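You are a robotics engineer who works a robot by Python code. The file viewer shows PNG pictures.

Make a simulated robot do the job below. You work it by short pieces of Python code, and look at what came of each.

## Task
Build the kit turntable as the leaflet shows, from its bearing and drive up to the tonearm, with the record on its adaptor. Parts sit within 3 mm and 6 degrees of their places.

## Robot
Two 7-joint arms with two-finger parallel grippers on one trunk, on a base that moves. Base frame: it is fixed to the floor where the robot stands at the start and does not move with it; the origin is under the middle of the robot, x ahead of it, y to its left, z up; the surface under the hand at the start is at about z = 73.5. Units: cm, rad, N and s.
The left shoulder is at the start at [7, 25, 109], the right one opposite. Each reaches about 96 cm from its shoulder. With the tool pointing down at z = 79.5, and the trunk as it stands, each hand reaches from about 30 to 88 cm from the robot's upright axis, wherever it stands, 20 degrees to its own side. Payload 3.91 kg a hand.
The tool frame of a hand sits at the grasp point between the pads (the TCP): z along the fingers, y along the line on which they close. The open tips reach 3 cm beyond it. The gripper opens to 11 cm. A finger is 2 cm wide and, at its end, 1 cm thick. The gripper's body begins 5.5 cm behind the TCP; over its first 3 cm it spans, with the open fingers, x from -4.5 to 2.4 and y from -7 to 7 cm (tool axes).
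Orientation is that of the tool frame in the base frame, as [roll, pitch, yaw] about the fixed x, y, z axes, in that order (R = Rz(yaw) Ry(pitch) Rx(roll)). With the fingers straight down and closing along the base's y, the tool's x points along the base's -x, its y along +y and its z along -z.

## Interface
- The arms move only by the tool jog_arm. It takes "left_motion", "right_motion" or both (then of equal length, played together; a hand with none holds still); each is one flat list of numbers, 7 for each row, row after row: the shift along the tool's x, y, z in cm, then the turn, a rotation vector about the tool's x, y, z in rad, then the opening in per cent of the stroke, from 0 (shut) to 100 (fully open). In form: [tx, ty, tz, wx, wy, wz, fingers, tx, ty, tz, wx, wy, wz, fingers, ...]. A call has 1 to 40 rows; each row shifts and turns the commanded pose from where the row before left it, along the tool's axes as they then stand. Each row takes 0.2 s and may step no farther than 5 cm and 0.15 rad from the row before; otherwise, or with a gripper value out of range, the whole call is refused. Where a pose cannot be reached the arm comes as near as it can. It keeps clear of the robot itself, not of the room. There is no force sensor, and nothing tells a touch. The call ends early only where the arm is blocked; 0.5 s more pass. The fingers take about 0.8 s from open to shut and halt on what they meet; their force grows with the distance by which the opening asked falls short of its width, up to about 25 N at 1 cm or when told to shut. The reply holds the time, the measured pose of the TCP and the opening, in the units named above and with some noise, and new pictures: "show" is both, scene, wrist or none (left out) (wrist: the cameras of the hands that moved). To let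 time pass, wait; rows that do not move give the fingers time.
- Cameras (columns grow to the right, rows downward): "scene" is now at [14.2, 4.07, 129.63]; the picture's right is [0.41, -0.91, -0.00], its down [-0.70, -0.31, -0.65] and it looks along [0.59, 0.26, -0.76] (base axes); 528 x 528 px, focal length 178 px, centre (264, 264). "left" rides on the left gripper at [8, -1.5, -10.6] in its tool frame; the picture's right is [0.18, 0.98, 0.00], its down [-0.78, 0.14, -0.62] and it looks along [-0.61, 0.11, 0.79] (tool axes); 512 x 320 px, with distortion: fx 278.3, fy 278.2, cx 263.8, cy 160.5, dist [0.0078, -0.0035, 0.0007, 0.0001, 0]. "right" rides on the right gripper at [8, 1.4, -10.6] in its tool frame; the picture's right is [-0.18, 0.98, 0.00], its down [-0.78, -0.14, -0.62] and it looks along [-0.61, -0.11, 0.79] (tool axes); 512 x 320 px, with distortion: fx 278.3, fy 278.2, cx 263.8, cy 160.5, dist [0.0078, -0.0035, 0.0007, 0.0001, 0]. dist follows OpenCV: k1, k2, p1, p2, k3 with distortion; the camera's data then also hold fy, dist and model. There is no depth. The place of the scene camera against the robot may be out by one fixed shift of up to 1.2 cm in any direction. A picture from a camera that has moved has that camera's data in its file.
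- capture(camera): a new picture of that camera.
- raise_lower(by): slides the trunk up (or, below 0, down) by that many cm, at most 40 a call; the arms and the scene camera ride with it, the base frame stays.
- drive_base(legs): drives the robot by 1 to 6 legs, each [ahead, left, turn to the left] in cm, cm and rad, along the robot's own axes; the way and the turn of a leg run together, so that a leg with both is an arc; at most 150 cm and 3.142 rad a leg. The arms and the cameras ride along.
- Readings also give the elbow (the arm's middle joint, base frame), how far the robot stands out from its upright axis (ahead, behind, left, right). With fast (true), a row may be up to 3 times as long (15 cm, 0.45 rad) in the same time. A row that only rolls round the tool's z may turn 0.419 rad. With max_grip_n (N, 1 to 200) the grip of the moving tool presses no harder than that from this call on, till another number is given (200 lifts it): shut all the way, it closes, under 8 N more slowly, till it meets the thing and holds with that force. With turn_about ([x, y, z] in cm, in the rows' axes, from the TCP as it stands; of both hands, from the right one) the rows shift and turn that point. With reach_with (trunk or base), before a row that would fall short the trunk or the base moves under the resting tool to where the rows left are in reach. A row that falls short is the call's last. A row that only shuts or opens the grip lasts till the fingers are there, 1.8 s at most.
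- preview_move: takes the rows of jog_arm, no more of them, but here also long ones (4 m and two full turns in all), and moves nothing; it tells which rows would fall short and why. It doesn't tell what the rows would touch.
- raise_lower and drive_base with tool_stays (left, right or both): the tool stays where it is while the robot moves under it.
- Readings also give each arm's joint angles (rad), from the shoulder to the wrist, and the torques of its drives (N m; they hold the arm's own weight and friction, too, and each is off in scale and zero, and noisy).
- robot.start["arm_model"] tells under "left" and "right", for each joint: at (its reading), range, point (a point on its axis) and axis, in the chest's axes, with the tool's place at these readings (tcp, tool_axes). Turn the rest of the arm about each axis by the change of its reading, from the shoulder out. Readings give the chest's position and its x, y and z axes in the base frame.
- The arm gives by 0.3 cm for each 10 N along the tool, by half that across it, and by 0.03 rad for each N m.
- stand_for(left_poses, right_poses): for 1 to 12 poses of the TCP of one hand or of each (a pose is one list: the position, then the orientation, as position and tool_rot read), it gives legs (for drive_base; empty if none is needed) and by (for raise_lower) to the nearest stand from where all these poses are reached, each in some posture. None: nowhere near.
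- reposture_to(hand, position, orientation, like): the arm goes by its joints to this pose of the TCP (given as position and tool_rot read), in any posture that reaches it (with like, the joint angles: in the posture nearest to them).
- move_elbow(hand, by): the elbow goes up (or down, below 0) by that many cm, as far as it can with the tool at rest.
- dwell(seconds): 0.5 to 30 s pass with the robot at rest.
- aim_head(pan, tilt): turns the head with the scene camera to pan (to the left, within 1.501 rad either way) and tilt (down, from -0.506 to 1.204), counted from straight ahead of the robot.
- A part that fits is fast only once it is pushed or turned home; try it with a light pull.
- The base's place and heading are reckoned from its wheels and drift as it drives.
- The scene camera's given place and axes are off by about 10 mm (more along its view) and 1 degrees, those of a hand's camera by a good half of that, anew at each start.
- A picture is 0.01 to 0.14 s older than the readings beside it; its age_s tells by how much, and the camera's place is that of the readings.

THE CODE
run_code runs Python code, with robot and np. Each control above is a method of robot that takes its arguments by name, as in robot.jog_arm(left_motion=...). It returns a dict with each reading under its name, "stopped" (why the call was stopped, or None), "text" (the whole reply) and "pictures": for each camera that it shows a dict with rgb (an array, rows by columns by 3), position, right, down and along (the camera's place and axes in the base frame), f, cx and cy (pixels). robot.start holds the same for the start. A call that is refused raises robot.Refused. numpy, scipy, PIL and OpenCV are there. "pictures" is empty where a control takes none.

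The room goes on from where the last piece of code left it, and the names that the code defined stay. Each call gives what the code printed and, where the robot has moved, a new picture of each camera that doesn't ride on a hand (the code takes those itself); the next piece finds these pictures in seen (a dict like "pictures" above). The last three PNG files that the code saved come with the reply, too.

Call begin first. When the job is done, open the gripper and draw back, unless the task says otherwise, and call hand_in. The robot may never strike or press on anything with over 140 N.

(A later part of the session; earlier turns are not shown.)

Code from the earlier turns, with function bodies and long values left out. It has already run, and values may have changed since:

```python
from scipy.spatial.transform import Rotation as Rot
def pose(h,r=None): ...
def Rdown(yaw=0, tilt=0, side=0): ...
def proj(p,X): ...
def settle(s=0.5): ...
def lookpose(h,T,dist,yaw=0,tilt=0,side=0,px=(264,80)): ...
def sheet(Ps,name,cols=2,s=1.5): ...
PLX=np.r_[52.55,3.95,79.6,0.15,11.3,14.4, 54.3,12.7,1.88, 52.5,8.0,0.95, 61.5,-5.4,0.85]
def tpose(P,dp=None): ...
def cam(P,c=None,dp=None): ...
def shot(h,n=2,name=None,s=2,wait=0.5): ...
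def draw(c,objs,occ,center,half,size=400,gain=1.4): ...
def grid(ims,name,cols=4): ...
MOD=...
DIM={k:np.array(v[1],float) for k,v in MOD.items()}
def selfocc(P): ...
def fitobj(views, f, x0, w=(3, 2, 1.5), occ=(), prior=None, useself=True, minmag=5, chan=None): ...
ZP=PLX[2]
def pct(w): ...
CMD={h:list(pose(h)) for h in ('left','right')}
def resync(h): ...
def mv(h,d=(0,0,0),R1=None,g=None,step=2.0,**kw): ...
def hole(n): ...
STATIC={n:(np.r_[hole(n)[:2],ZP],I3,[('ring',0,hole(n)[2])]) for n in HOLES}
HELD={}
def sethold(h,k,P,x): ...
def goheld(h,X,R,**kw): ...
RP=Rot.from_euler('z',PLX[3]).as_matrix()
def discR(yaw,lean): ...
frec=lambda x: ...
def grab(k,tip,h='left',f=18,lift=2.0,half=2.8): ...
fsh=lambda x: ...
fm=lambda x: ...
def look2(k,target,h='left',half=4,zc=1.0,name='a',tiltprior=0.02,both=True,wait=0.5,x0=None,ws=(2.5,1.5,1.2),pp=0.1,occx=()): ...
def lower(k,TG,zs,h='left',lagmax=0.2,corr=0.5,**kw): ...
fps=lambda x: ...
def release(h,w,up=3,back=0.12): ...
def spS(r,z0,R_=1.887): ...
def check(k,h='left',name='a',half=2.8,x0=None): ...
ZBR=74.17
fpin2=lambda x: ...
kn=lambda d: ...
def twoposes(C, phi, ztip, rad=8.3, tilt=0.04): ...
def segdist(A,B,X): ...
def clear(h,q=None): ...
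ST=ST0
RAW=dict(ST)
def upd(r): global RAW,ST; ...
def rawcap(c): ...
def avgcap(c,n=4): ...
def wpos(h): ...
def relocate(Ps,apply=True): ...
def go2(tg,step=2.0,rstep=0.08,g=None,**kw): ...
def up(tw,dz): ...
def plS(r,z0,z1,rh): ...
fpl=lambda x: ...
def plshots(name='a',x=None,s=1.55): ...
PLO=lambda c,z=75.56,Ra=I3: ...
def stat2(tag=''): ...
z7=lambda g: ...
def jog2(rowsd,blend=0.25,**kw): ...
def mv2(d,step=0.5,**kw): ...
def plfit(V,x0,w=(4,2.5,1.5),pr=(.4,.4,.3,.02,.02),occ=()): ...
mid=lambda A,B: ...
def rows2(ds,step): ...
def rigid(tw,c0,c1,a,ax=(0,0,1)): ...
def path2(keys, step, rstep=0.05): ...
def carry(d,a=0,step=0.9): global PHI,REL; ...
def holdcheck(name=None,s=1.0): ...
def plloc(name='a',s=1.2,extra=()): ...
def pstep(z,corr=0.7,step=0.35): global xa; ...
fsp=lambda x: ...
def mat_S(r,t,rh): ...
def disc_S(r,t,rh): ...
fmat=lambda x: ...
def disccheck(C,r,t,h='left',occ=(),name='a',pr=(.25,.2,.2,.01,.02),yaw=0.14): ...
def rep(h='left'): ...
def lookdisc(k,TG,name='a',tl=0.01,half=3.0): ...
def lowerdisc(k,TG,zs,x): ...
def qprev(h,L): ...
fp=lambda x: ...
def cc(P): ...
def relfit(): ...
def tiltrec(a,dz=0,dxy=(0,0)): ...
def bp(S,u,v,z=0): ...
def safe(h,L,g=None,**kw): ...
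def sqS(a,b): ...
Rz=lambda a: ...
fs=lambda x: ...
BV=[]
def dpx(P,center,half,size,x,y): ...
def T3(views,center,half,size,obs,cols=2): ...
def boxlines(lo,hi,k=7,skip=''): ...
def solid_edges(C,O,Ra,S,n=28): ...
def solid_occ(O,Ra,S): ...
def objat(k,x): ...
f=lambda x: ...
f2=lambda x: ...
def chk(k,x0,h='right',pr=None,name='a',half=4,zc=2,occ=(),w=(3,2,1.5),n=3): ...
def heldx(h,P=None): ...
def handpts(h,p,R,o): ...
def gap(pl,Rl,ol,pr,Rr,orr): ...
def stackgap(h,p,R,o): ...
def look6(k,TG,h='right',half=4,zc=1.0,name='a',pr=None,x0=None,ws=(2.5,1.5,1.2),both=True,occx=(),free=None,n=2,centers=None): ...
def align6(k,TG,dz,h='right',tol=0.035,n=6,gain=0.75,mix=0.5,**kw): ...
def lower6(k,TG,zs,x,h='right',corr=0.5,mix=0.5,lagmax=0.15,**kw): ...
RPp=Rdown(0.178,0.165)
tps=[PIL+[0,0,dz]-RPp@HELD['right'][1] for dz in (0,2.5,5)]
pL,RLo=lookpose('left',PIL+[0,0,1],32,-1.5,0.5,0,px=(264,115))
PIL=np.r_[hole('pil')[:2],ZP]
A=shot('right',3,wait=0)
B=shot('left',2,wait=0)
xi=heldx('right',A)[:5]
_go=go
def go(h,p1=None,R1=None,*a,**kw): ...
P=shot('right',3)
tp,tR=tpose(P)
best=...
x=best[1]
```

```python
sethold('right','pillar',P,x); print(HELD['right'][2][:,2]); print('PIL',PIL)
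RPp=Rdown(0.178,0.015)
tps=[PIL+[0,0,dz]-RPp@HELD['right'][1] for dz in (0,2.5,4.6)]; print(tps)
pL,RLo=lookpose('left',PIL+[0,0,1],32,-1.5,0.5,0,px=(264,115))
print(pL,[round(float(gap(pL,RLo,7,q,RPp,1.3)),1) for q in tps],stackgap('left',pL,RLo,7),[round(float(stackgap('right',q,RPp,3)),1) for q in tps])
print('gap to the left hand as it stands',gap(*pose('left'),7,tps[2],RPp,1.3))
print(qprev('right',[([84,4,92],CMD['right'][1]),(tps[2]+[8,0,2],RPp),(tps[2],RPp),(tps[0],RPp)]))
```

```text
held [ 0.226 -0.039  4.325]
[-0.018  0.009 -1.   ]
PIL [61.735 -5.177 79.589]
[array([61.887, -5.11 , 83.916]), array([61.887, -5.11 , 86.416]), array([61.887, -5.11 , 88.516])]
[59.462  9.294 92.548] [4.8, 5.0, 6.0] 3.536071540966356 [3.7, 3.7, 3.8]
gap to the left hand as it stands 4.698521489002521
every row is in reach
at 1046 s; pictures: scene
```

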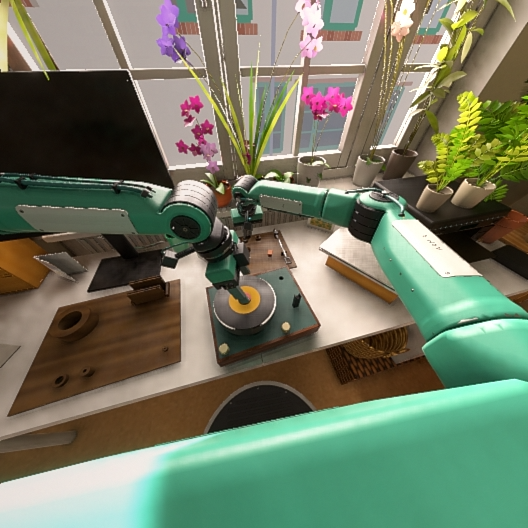

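```python
go('right',[84,4,92]); go('right',tps[2]+[8,0,2],RPp); go('right',tps[2],RPp,step=2)
safe('left',[(pL+[0,3,3],RLo),(pL,RLo)]); rep('left'); rep('right')
TP=np.r_[PIL,0,0]
x=look6('pillar',TP,zc=0.5,half=4.5,free=[0,6,7],n=4,pr=[.15,.15,.1,.02,.02],ws=(3,2,1.5))
```

```text
[59.3  9.2 92.6] elbow [ 51.  55. 112.] [1.663, 0.623, -1.656, 2.066, 1.653, -1.005, -0.079] leaflet [26.3 26.3] open 7.0
[61.9 -4.9 88.7] elbow [ 51. -41. 108.] [1.529, 0.674, -1.543, 2.0, -1.613, 1.581, -1.991] leaflet [ 84.3 101. ] open 1.32
dims [1.457 1.3   4.77  0.667 6.    0.237 0.768 1.914]
loc [(0.08, 66, [0.9, -0.3, -0.9]), (0.08, 135, [0.5, 0.4, 0.2])] fit 0.16 [49, 54]
  tool [  0.9   0.9  46.5 -10.    6.3] | fit [ 1.5  1.4 46.1  0.4 -2.2] open 1.32 lag [0.2 0.8 1. ] tq [22.23, -1.1, 5.36, -1.24]
at 1054 s; pictures: scene, a.png
```

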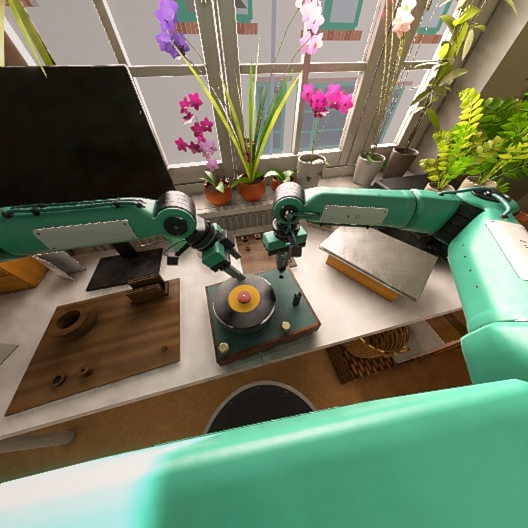

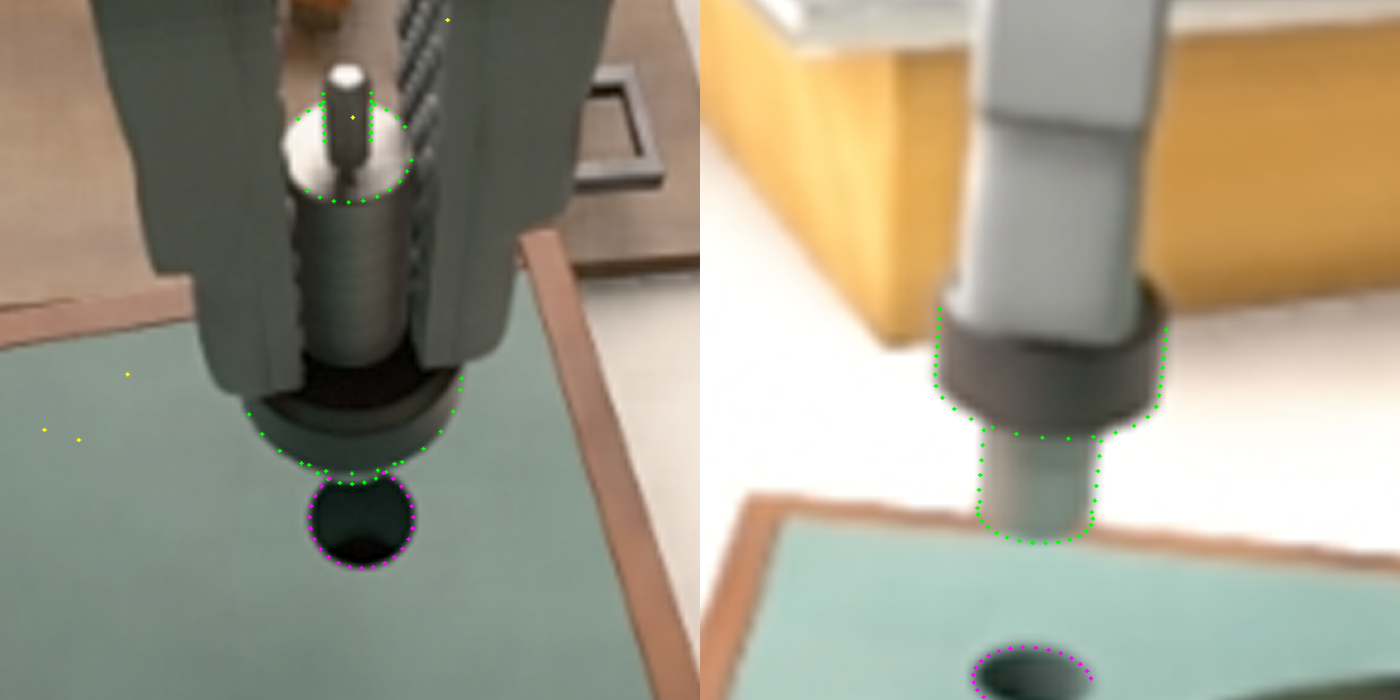

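```python
_proj=proj
def proj(c,X):
    U=_proj(c,X); X=np.atleast_2d(np.array(X,float))
    if len(X)==0: return U
    d=X-c['position']; z=d@c['along']; z=np.where(np.abs(z)<1e-6,1e-6,z); a=d@c['right']/z; b=d@c['down']/z; m=a*a+b*b>2.2
    if m.any(): U=U.copy(); U[m,0]=np.clip(c['cx']+c['f']*a[m],-1e5,1e5); U[m,1]=np.clip(c['cy']+c['f']*b[m],-1e5,1e5)
    return U
sethold('right','pillar',look6.V[0],x)
mv('right',[-0.12,-0.1,-2.2],step=0.6)
x=align6('pillar',TP,2.25,zc=-0.5,half=3)
```

```text
held [0.162 0.006 4.364]
loc [(0.08, 42, [-0.0, 0.4, -0.1]), (0.08, 117, [0.5, 0.3, 0.2])] fit 0.11 [49, 54]
  tool [-1.4  0.8 25.4 -1.6 -2.6] | fit [-0.3  0.9 24.1 -0.4 -4.4] open 1.32 lag [-0.5  0.6  1.5] tq [22.5, -0.7, 5.52, -0.67]
loc [(0.08, 47, [0.5, -0.2, -1.5]), (0.07, 115, [0.4, 0.3, 0.3])] fit 0.12 [48, 52]
  tool [ 0.8 -0.6 21.6 -1.7 -2.6] | fit [ 0.6 -0.6 22.  -1.3 -4. ] open 1.32 lag [0.5 0.4 0.9] tq [22.63, -1.91, 5.45, -1.52]
loc [(0.06, 47, [0.5, -0.2, -1.4]), (0.07, 115, [0.4, 0.3, 0.3])] fit 0.13 [48, 51]
  tool [ 0.8 -0.5 21.7 -1.7 -2.6] | fit [ 0.6 -0.5 22.  -1.4 -3.6] open 1.32 lag [1.  0.  0.9] tq [21.96, -1.17, 6.09, -0.66]
loc [(0.05, 42, [-0.1, 0.1, -0.1]), (0.08, 117, [0.4, 0.3, 0.2])] fit 0.11 [46, 50]
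  tool [-1.6 -0.1 23.2 -1.5 -2.6] | fit [-0.7 -0.2 22.1 -3.2 -3.5] open 1.32 lag [-0.3 -0.2  1.1] tq [21.8, -0.94, 5.5, -0.41]
loc [(0.06, 42, [-0.0, -0.4, 0.1]), (0.06, 110, [0.4, 0.2, 0.3])] fit 0.11 [50, 45]
  tool [-0.1  0.7 22.6 -1.6 -2.6] | fit [ 0.4  1.  22.   4.5 -3. ] open 1.32 lag [0.3 1.  0.4] tq [21.99, -0.5, 5.81, -1.02]
loc [(0.06, 42, [-0.0, -0.6, 0.1]), (0.07, 115, [0.5, 0.2, 0.2])] fit 0.13 [46, 47]
  tool [-0.4 -0.3 22.7 -1.6 -2.6] | fit [ 0.3 -0.4 21.8 -2.8 -2.8] open 1.32 lag [0.1 0.8 0.4] tq [21.53, -1.59, 5.59, -0.39]
at 1060 s; pictures: scene, a.png
```

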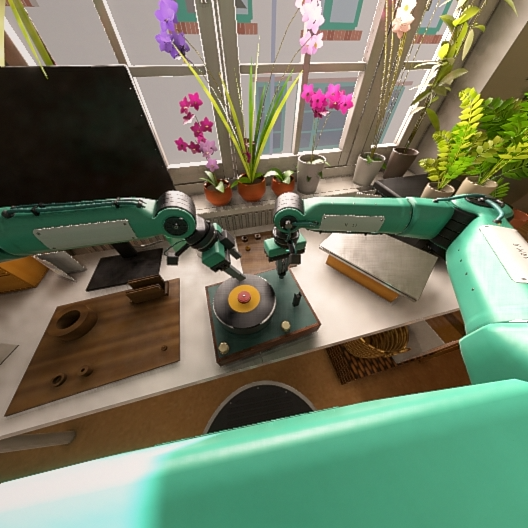

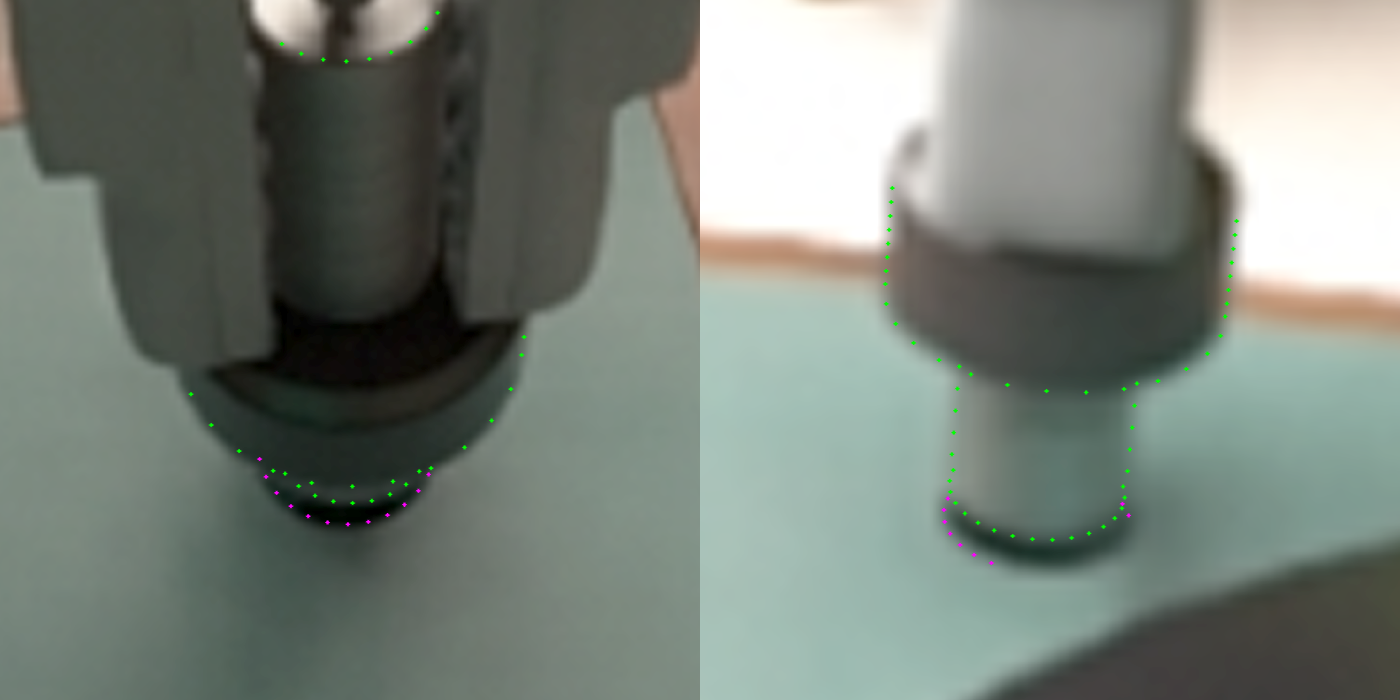

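```python
x=lower6('pillar',TP,[1.95,1.65,1.3],x,zc=-0.5,half=3,mix=0.8)
if x[2]-TP[2]<1.45: x=lower6('pillar',TP,[0.7,0.25,0.0],x,zc=0.5,half=3,mix=0.8)
```

```text
loc [(0.04, 41, [0.7, -0.8, 0.6]), (0.06, 110, [0.4, 0.2, 0.3])] fit 0.13 [46, 48]
  tool [-0.2 -0.2 19.9 -1.6 -2.6] | fit [ 0.2  0.  19.5  3.5 -4. ] open 1.32 lag [-0.4  0.9 -0.1] tq [22.45, -1.38, 5.62, -0.83]
loc [(0.09, 41, [-0.1, -0.2, -0.1]), (0.06, 110, [0.4, 0.2, 0.3])] fit 0.12 [43, 34]
  tool [-0.8 -0.1 16.8  0.6 -2.2] | fit [ 0.  -0.3 15.9 -2.1 -3.4] open 1.32 lag [-0.2  0.3  0.6] tq [22.24, -0.98, 5.96, -1.0]
loc [(0.06, 41, [-0.1, 0.7, -0.2]), (0.06, 115, [-0.5, 0.2, -0.1])] fit 0.08 [44, 31]
  tool [-0.1 -0.  14.3 -2.5  3.3] | fit [ 0.1 -0.1 13.8 -3.9  6.1] open 1.32 lag [ 0.6 -0.5  1.3] tq [22.3, -0.99, 5.52, -1.47]
loc [(0.06, 42, [-0.0, -0.3, 0.0]), (0.07, 115, [-0.6, 0.3, -0.0])] fit 0.07 [40, 21]
  tool [ 0.1  0.3  7.1 -2.3  1.3] | fit [ 0.2  0.2  6.6 -4.6  6.8] open 1.32 lag [0.7 0.9 0.8] tq [22.8, -1.13, 6.13, -1.5]
loc [(0.05, 41, [-0.1, 0.9, -0.3]), (0.05, 114, [-0.6, 0.3, -0.0])] fit 0.08 [40, 17]
  tool [-0.5  0.1  3.1 -3.   0.1] | fit [ 0.1 -0.1  2.1 -7.2  3.6] open 1.32 lag [ 0.3 -0.5  1.3] tq [22.21, -1.23, 5.34, -0.19]
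loc [(0.04, 41, [0.3, 0.3, 0.2]), (0.06, 114, [-0.5, 0.3, -0.0])] fit 0.08 [40, 15]
  tool [-0.6  0.1  1.6 -3.   0.2] | fit [-0.  -0.1  0.6 -7.9  3. ] open 1.32 lag [-0.3  0.1  1.7] tq [21.24, -1.64, 5.06, -0.58]
at 1068 s; pictures: scene, a.png
```

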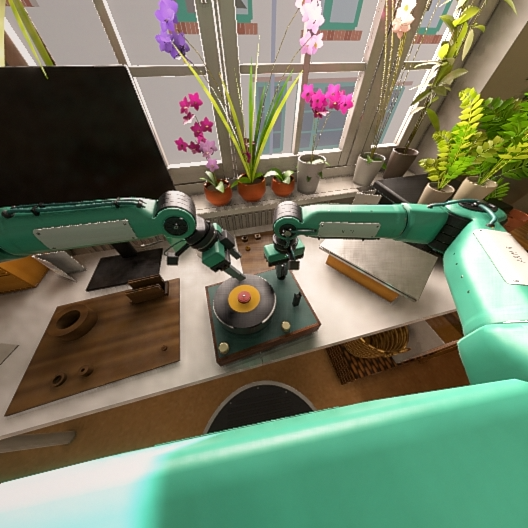

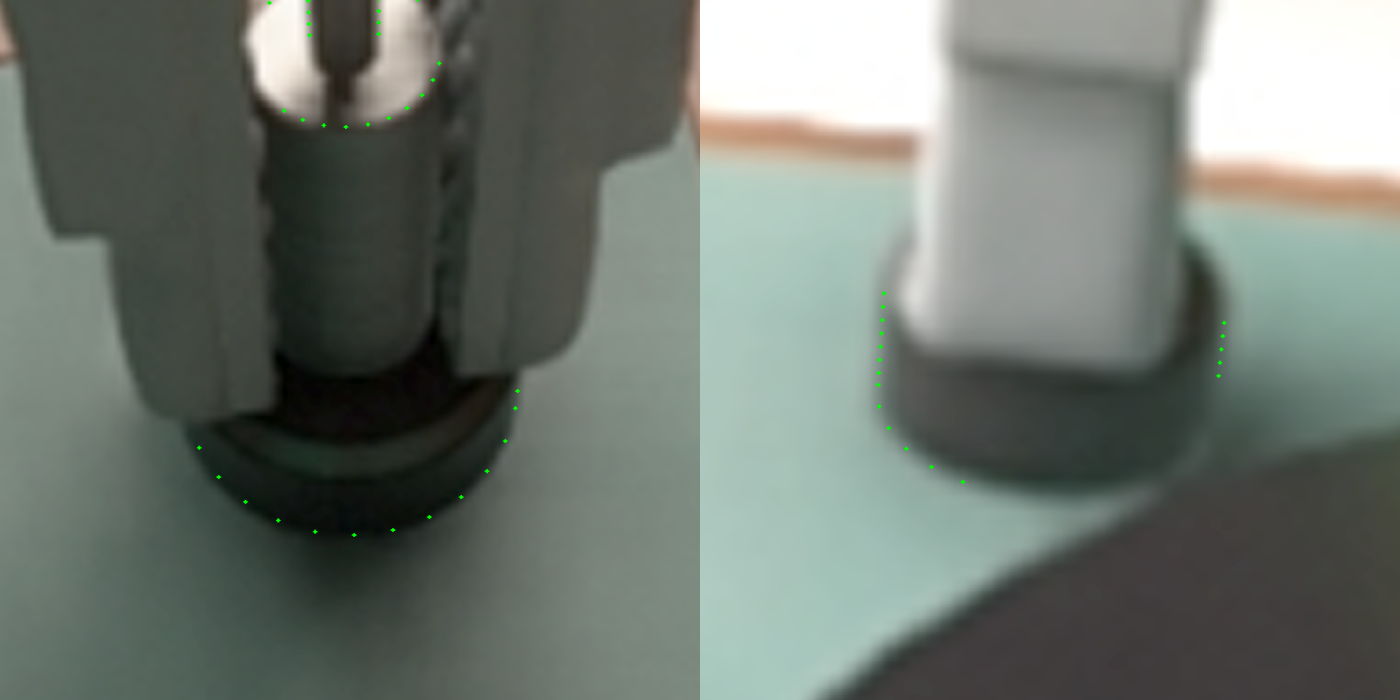

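```python
mv('right',[0,0,-0.1]); settle(0.5); print(pose('right')[0]-CMD['right'][0],ST['right_joint torques'][:4])
release('right',3.2,up=5.5,back=0.2)
x=look6('pillar',TP,x0=TP,zc=3,half=4.5,n=4,free=[2,3,5]); PILX=x.copy(); print(x)
```

```text
[-0.01   0.043  0.34 ] [19.99, -1.71, 3.68, -0.88]
dims [1.457 1.3   4.833 0.668 6.    0.249 0.768 1.914]
loc [(0.06, 51, [0.0, 0.2, 0.0]), (0.07, 118, [-0.1, 0.3, -0.2])] fit 0.2 [80, 54]
  tool [0. 0. 0. 0. 0.] | fit [-0.4  0.4  0.3  2.4  6.8] open 3.24 lag [-0.5  0.1  1.8] tq [21.48, -0.7, 5.64, -1.49]
[61.694 -5.142 79.623  0.002  0.007]
at 1073 s; pictures: scene, a.png
```

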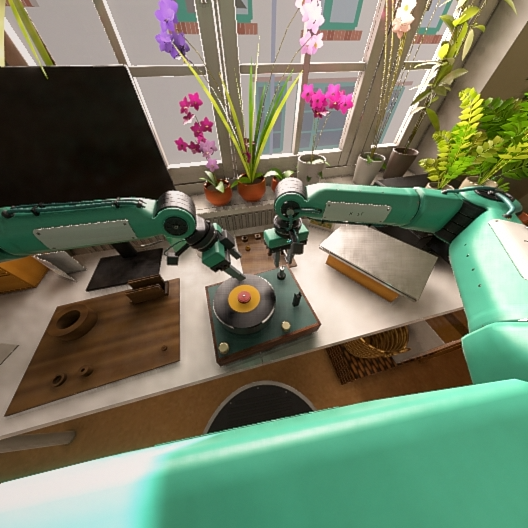

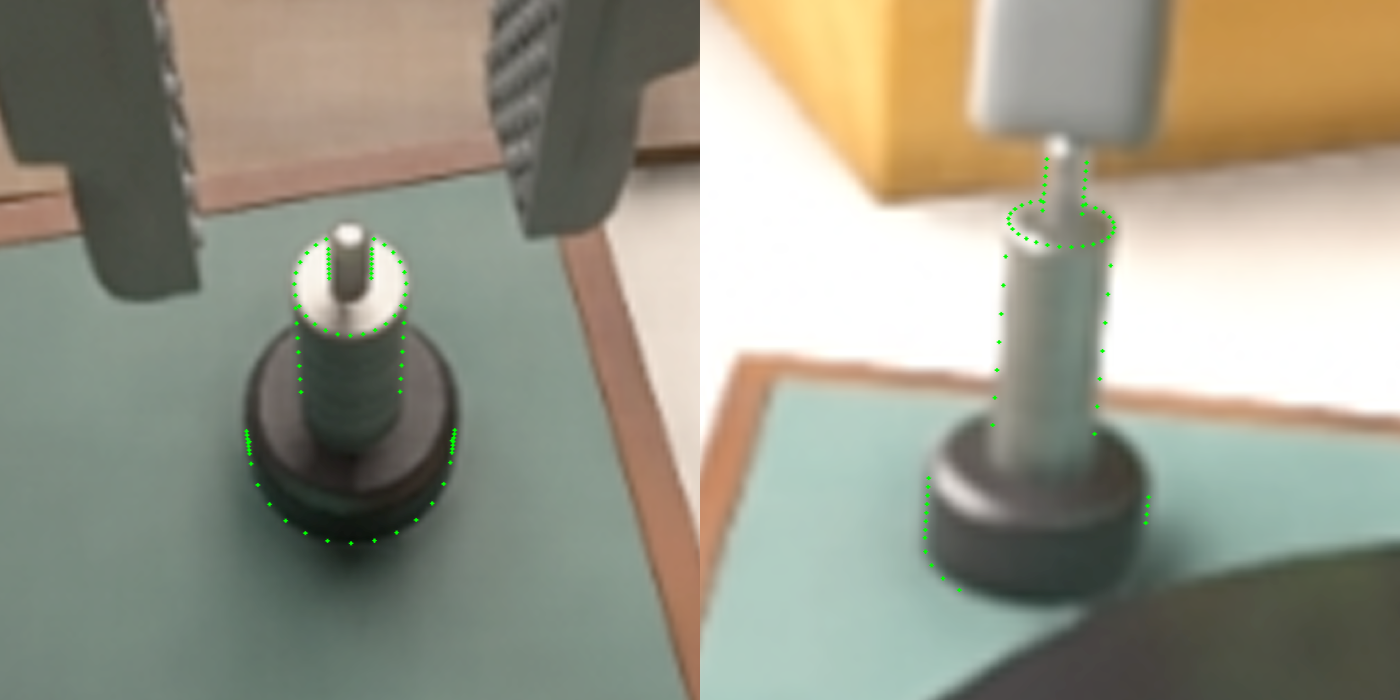

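```python
del STATIC['pil']; STATIC['pillar']=(PILX[:3].copy(),objat('pillar',PILX)[1],MOD['pillar'][0](DIM['pillar'])[:4])
mv('right',[0,0,3]); safe('right',[([72,-7,93],Rdown(0.1,0.1))],g=100,max_grip_n=25)
TV=[]
for p,R in [([87,-9,84],Rdown(0.06,0.15)),([88,-8,83],Rdown(0.9,0.55)),([88,-10,84.5],Rdown(-0.9,0.5)),([81,-11,85],Rdown(-1.45,0.45)),([75,-9,85],Rdown(-1.2,0.2)),([74,-8,85],Rdown(0.06,0.0)),([76,-6,84],Rdown(0.95,0.45))]:
    q=handpts('right',np.array(p,float),R,11); print(p,'lowest',q[:,2].min().round(1),'max x',q[:,0].max().round(1),'min y',q[:,1].min().round(1),'max y',q[:,1].max().round(1),'lowest over plinth',q[q[:,0]<68][:,2].min().round(1) if (q[:,0]<68).any() else None,qprev('right',[(p,R)])[:60])
```

```text
[87, -9, 84] lowest 80.9 max x 91.0 min y -16.2 max y -1.8 lowest over plinth None every row is in reach
[88, -8, 83] lowest 79.9 max x 95.0 min y -22.6 max y -1.8 lowest over plinth None right hand would fall short: row 4 (row 4: joint 7 at its en
[88, -10, 84.5] lowest 81.4 max x 94.9 min y -16.2 max y 4.3 lowest over plinth None every row is in reach
[81, -11, 85] lowest 81.9 max x 88.2 min y -14.0 max y 4.8 lowest over plinth None every row is in reach
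[75, -9, 85] lowest 81.9 max x 82.7 min y -14.6 max y 4.3 lowest over plinth 86.9 every row is in reach
[74, -8, 85] lowest 82.0 max x 79.3 min y -15.1 max y -0.7 lowest over plinth 93.3 every row is in reach
[76, -6, 84] lowest 80.9 max x 83.0 min y -20.4 max y -0.1 lowest over plinth 86.9 right hand would fall short: row 4 (row 4: joint 7 at its en
at 1075 s; pictures: scene
```

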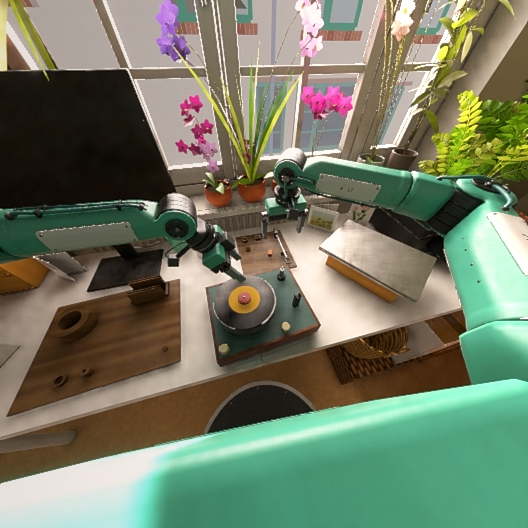

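```python
safe('left',[([55,20,98],Rdown(-1.2,0.4))])
TV=[]
for p,R in [([87,-9,84.5],Rdown(0.06,0.15)),([87,-8,84],Rdown(0.6,0.5)),([87.5,-10,84.5],Rdown(-0.9,0.5)),([81,-11,85],Rdown(-1.45,0.45)),([75,-9,85.5],Rdown(-1.2,0.2)),([75,-8,85.5],Rdown(0.06,0.0)),([77,-6,85.5],Rdown(0.7,0.3))]:
    try: safe('right',[(p,R)],g=pct(8))
    except RuntimeError as e: print(p,str(e)[:200]); continue
    TV.append(shot('right',4))
rep('right')
sheet(TV[:4],'a',cols=2,s=1.9); sheet(TV[4:],'b',cols=2,s=1.9)
```

```text
[77.  -6.  85.5] elbow [ 51. -40. 103.] [1.377, 0.648, -1.428, 1.656, -1.819, 1.323, -2.829] leaflet [ 90.7 101. ] open 7.96
at 1094 s; pictures: scene, a.png, b.png
```

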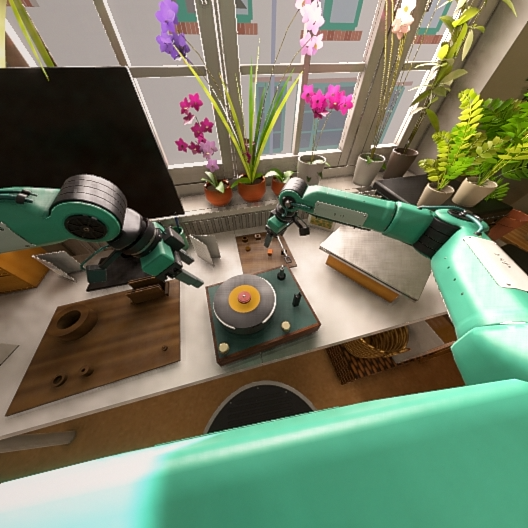

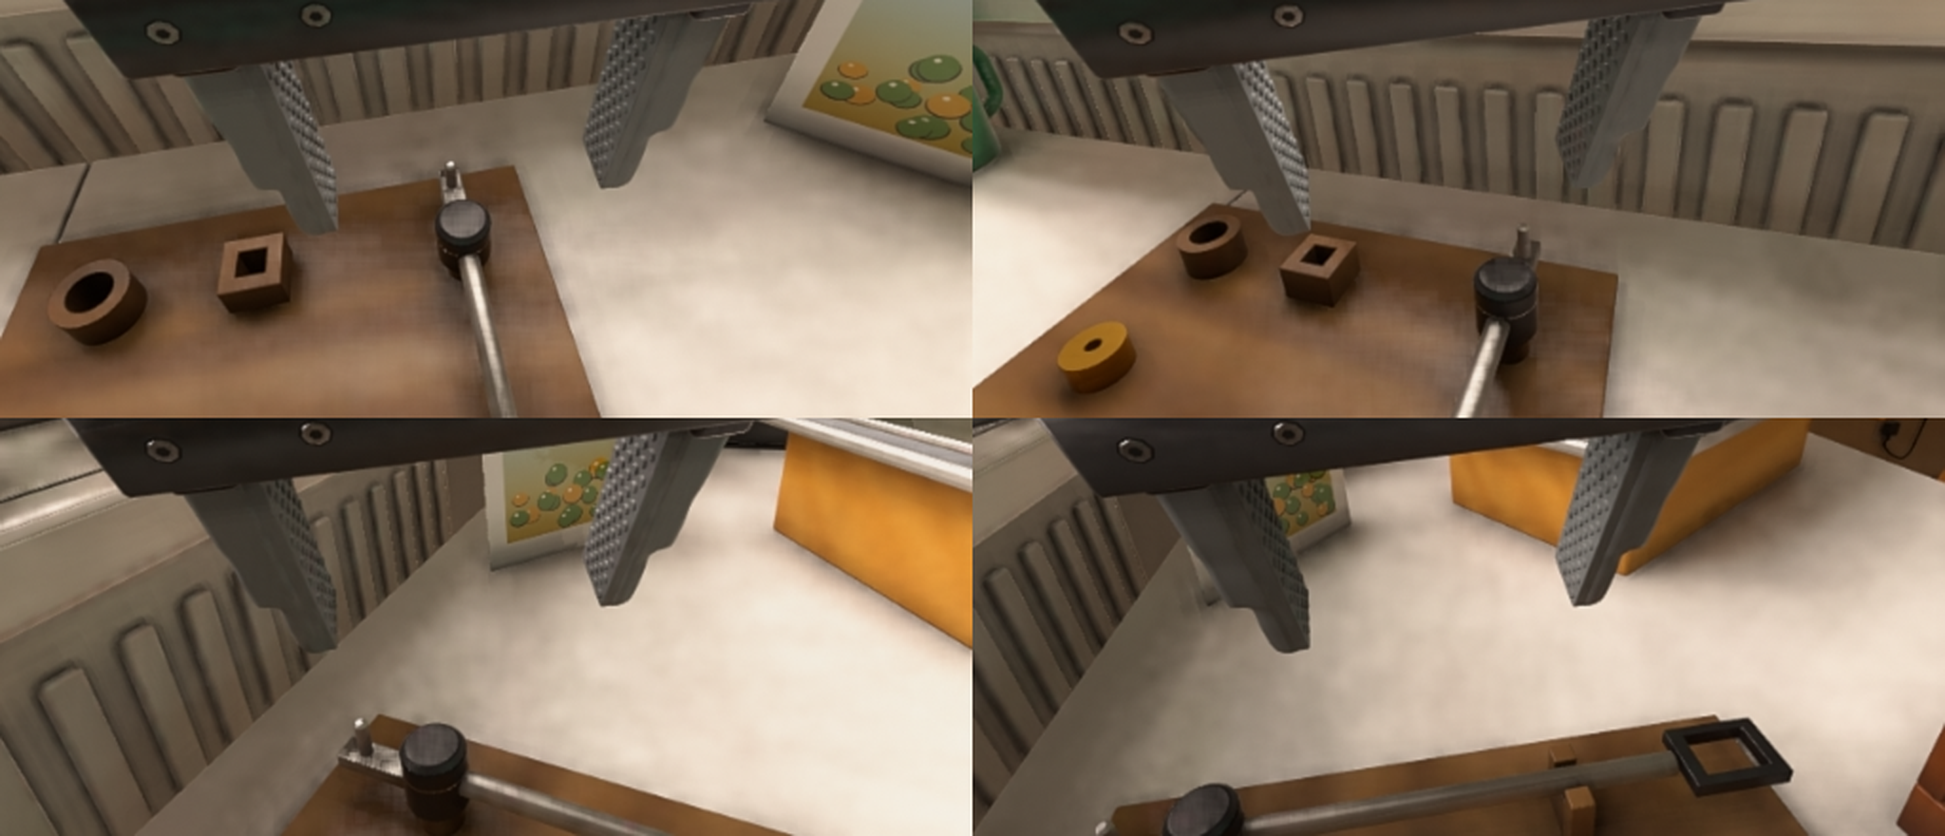

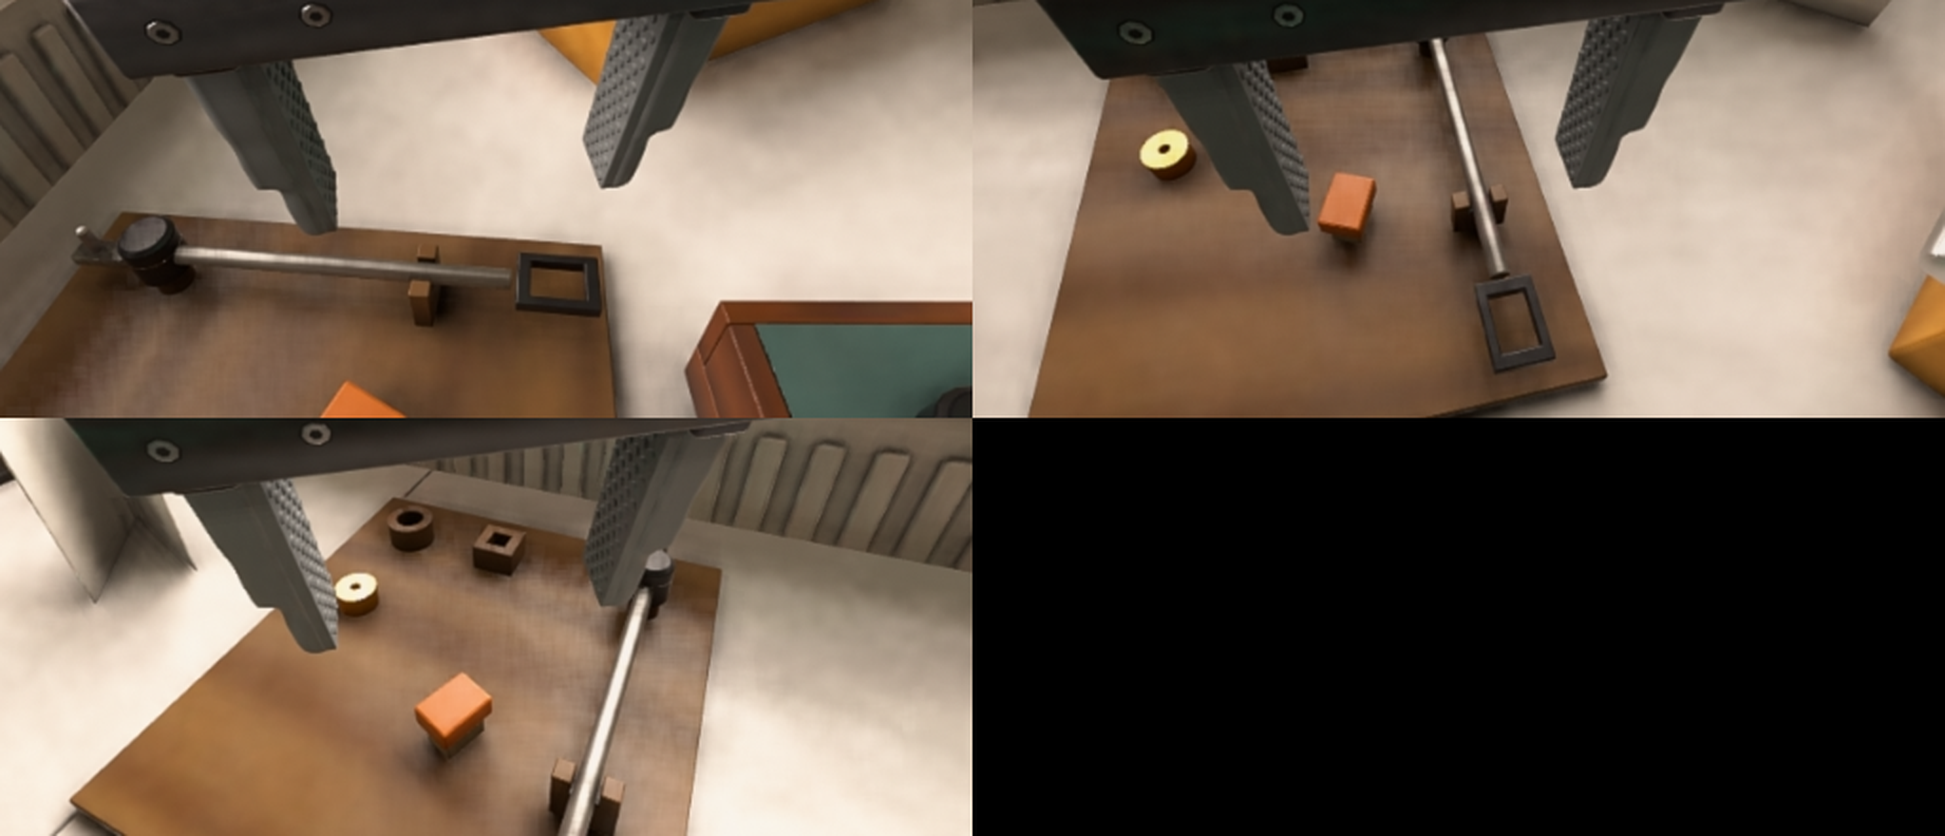

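```python
CH=[89.6,-8.9,77]; HV=[TV[0],TV[1],TV[2],TV[4],BV[2],BV[0]]
grid([draw(cam(P),[],[],np.array(CH),3.5,600,gain=1.9) for P in HV],'a',3)
CS=[72.8,-9.9,76.8]; SV=[TV[3],TV[4],TV[5]]
grid([draw(cam(P),[],[],np.array(CS),3,600,gain=1.7) for P in SV],'b',3)
```

```text
at 1094 s; pictures: a.png, b.png
```

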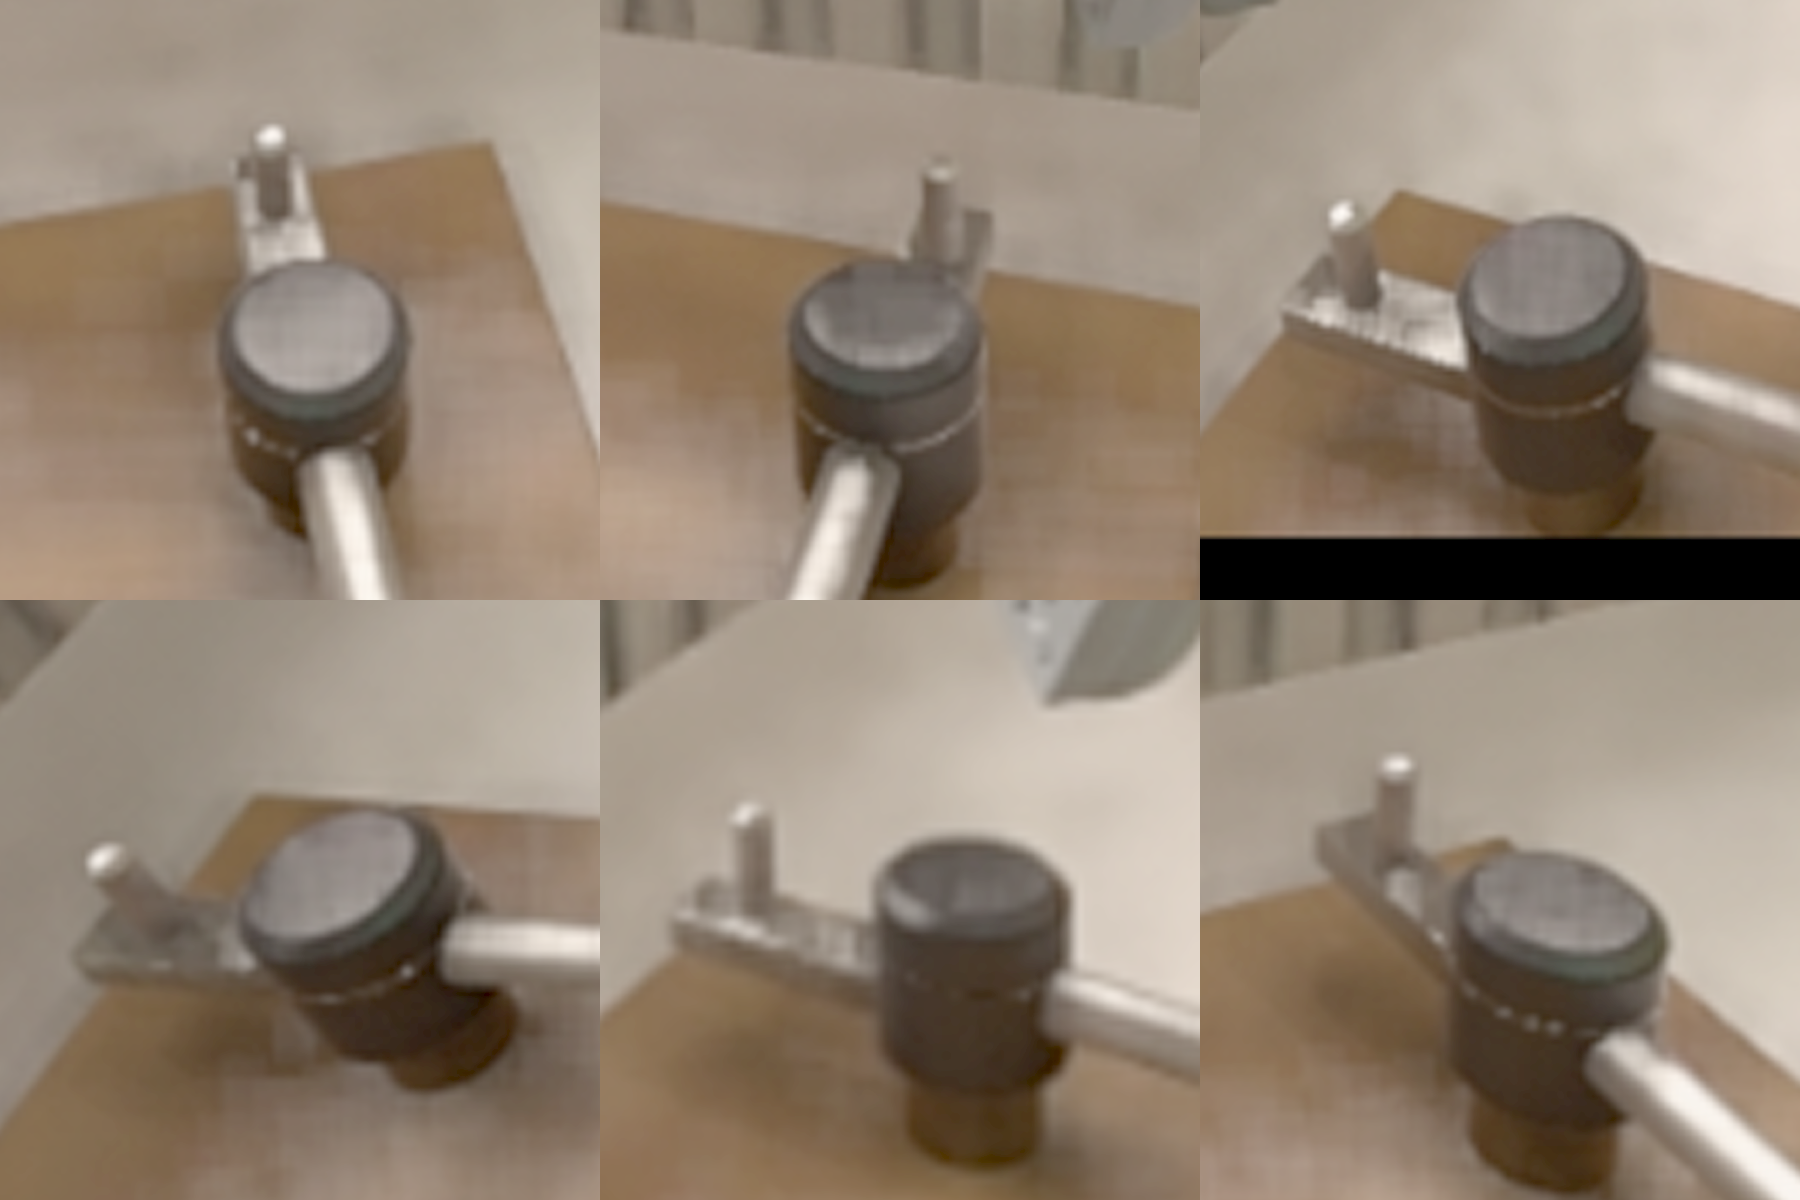

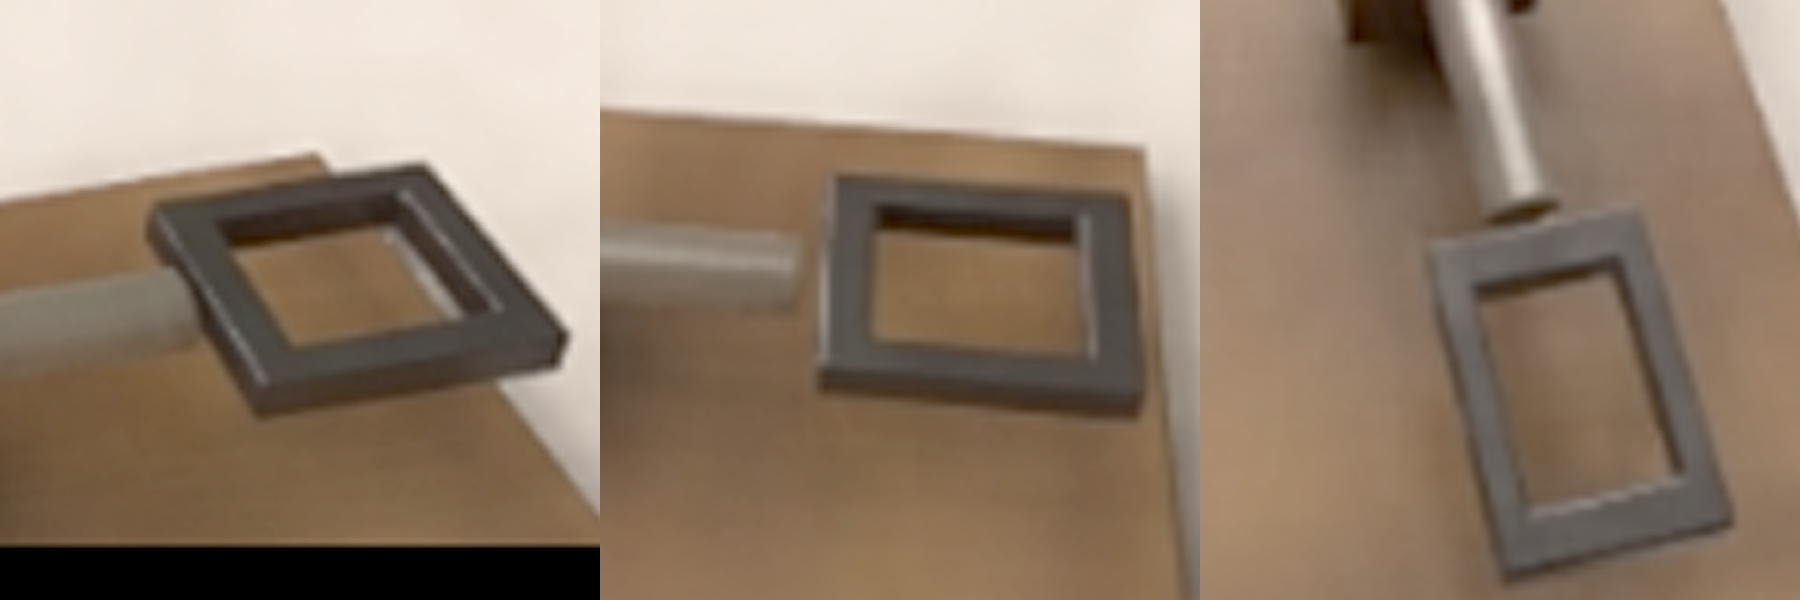

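```python
for n,obs in dict(hubtop=[(315,328),(885,310),(1550,281),(332,876),(972,880),(1558,903)],tailtop=[(271,136),(940,171),(1344,213),(106,860),(750,810),(1397,766)],tailbase=[(277,205),(1362,292),(165,922),(757,905),(1394,850)],tubeathub=[(340,475),(858,478),(1650,392),(455,952),(1058,1003),(1610,1060)],tailcornerL=[(1285,308),(77,955),(672,912),(1317,830)]).items():
    print(n,*T3(HV,CH,3.5,600,obs,3))
for n,obs in dict(outer_backL=[(267,390),(821,368),(1429,244)],outer_backR=[(153,206),(836,174),(1643,210)],outer_frontL=[(568,335),(1144,392),(1506,581)],outer_frontR=[(424,163),(1129,197),(1735,523)],inner_backL=[(295,349),(869,341),(1475,289)],inner_frontL=[(503,309),(1098,359),(1530,517)],inner_backR=[(218,222),(875,205),(1620,257)],bot_backL=[(260,418),(818,390)],tubeend=[(190,303),(800,268),(1520,205)]).items():
    print(n,*T3(SV,CS,3,600,obs,3))
```

```text
hubtop [88.83 -9.   77.54] [0.02 0.01 0.06 0.11 0.1  0.05]
tailtop [91.64 -8.76 77.54] [0.03 0.15 0.09 0.1  0.05 0.06]
tailbase [91.61 -8.76 76.31] [0.03 0.08 0.07 0.08 0.05]
tubeathub [87.76 -9.06 76.25] [0.09 0.12 0.02 0.2  0.07 0.04]
tailcornerL [92.49 -8.23 76.14] [0.05 0.07 0.06 0.05]
outer_backL [73.48 -9.23 76.51] [0.08 0.03 0.09]
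outer_backR [ 73.62 -11.52  76.46] [0.06 0.03 0.07]
outer_frontL [70.33 -9.53 76.48] [0.04 0.04 0.03]
outer_frontR [ 70.54 -11.74  76.51] [0.05 0.04 0.06]
inner_backL [73.02 -9.63 76.48] [0.08 0.06 0.08]
inner_frontL [70.81 -9.82 76.53] [0.04 0.05 0.06]
inner_backR [ 73.13 -11.14  76.59] [0.08 0.06 0.09]
bot_backL [73.5  -9.09 76.23] [0.02 0.02]
tubeend [ 73.81 -10.24  76.54] [0.09 0.05 0.07]
at 1094 s; pictures: none, as the robot has not moved
```

```python
def armS(d):
    rh,hh,rt,zt,rtube,xf,a,b,zf,tf,ai,bi,xt,bt,z0,z1,xp,rp=d
    S=[('cyl_b',0,hh-0.2,rh),('ring',hh,rt),('occ',0,hh-0.02,rt),('xcyl',-15.0,-1.0,rtube,zt,24),
       ('obox',[1,-bt,z0],[xt,bt,z1])]+[l for l in boxlines([1.0,-bt,z0],[xt,bt,z1],(5,3,1),'v') if l[1][0]>1.01 or l[2][0]>1.01]
    S+=[('sub',[xp,0,0],[('cyl_s',z1,hh-0.15,rp)])]
    S+=boxlines([xf-a,-b,zf-tf],[xf+a,b,zf],(7,6,1),'v')+boxlines([xf-ai,-bi,zf-tf],[xf+ai,bi,zf],(6,5,1),'v')
    S+=[('obox',[xf-a,bi,zf-tf],[xf+a,b,zf]),('obox',[xf-a,-b,zf-tf],[xf+a,-bi,zf]),('obox',[xf-a,-b,zf-tf],[xf-ai,b,zf]),('obox',[xf+ai,-b,zf-tf],[xf+a,b,zf])]
    return S
MOD['arm']=(armS,)
d0=np.array([1.03,2.2,0.85,0.92,0.37,-16.92,1.58,1.13,1.13,0.38,1.125,0.75,3.7,0.45,0.5,0.85,2.8,0.22])
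f=lambda x:(x[:3],Rot.from_rotvec([x[3],x[4],0]).as_matrix()@Rz(x[5]),armS(x[6:]))
V=TV+[BV[2],BV[3]]
x=fitobj(V,f,np.r_[88.83,-9.0,75.36,0,0,0.089,d0],w=(3,2,1.5),prior=np.r_[.2,.2,.2,.02,.005,.02,[0.12]*18]); print(x[:6],x[6:],fitobj.info['med'],fitobj.info['n'])
ARX=x[:6].copy(); DIM['arm']=x[6:].copy()
grid([draw(cam(P),[f(x)],selfocc(P),np.array(CH),3.5,600,gain=1.9) for P in HV]+[draw(cam(P),[f(x)],selfocc(P),np.array(CS),3,600,gain=1.7) for P in SV],'a',3)
```

```text
[88.84  -9.    75.354 -0.008 -0.001  0.09 ] [  1.084   2.278   0.877   0.768   0.269 -16.92    1.561   1.16    1.105   0.456   1.118   0.758   3.852   0.464   0.759   0.815   2.723   0.227] 0.3464994861285376 [89, 63, 63, 106, 162, 90, 47, 122, 80]
at 1094 s; pictures: a.png
```

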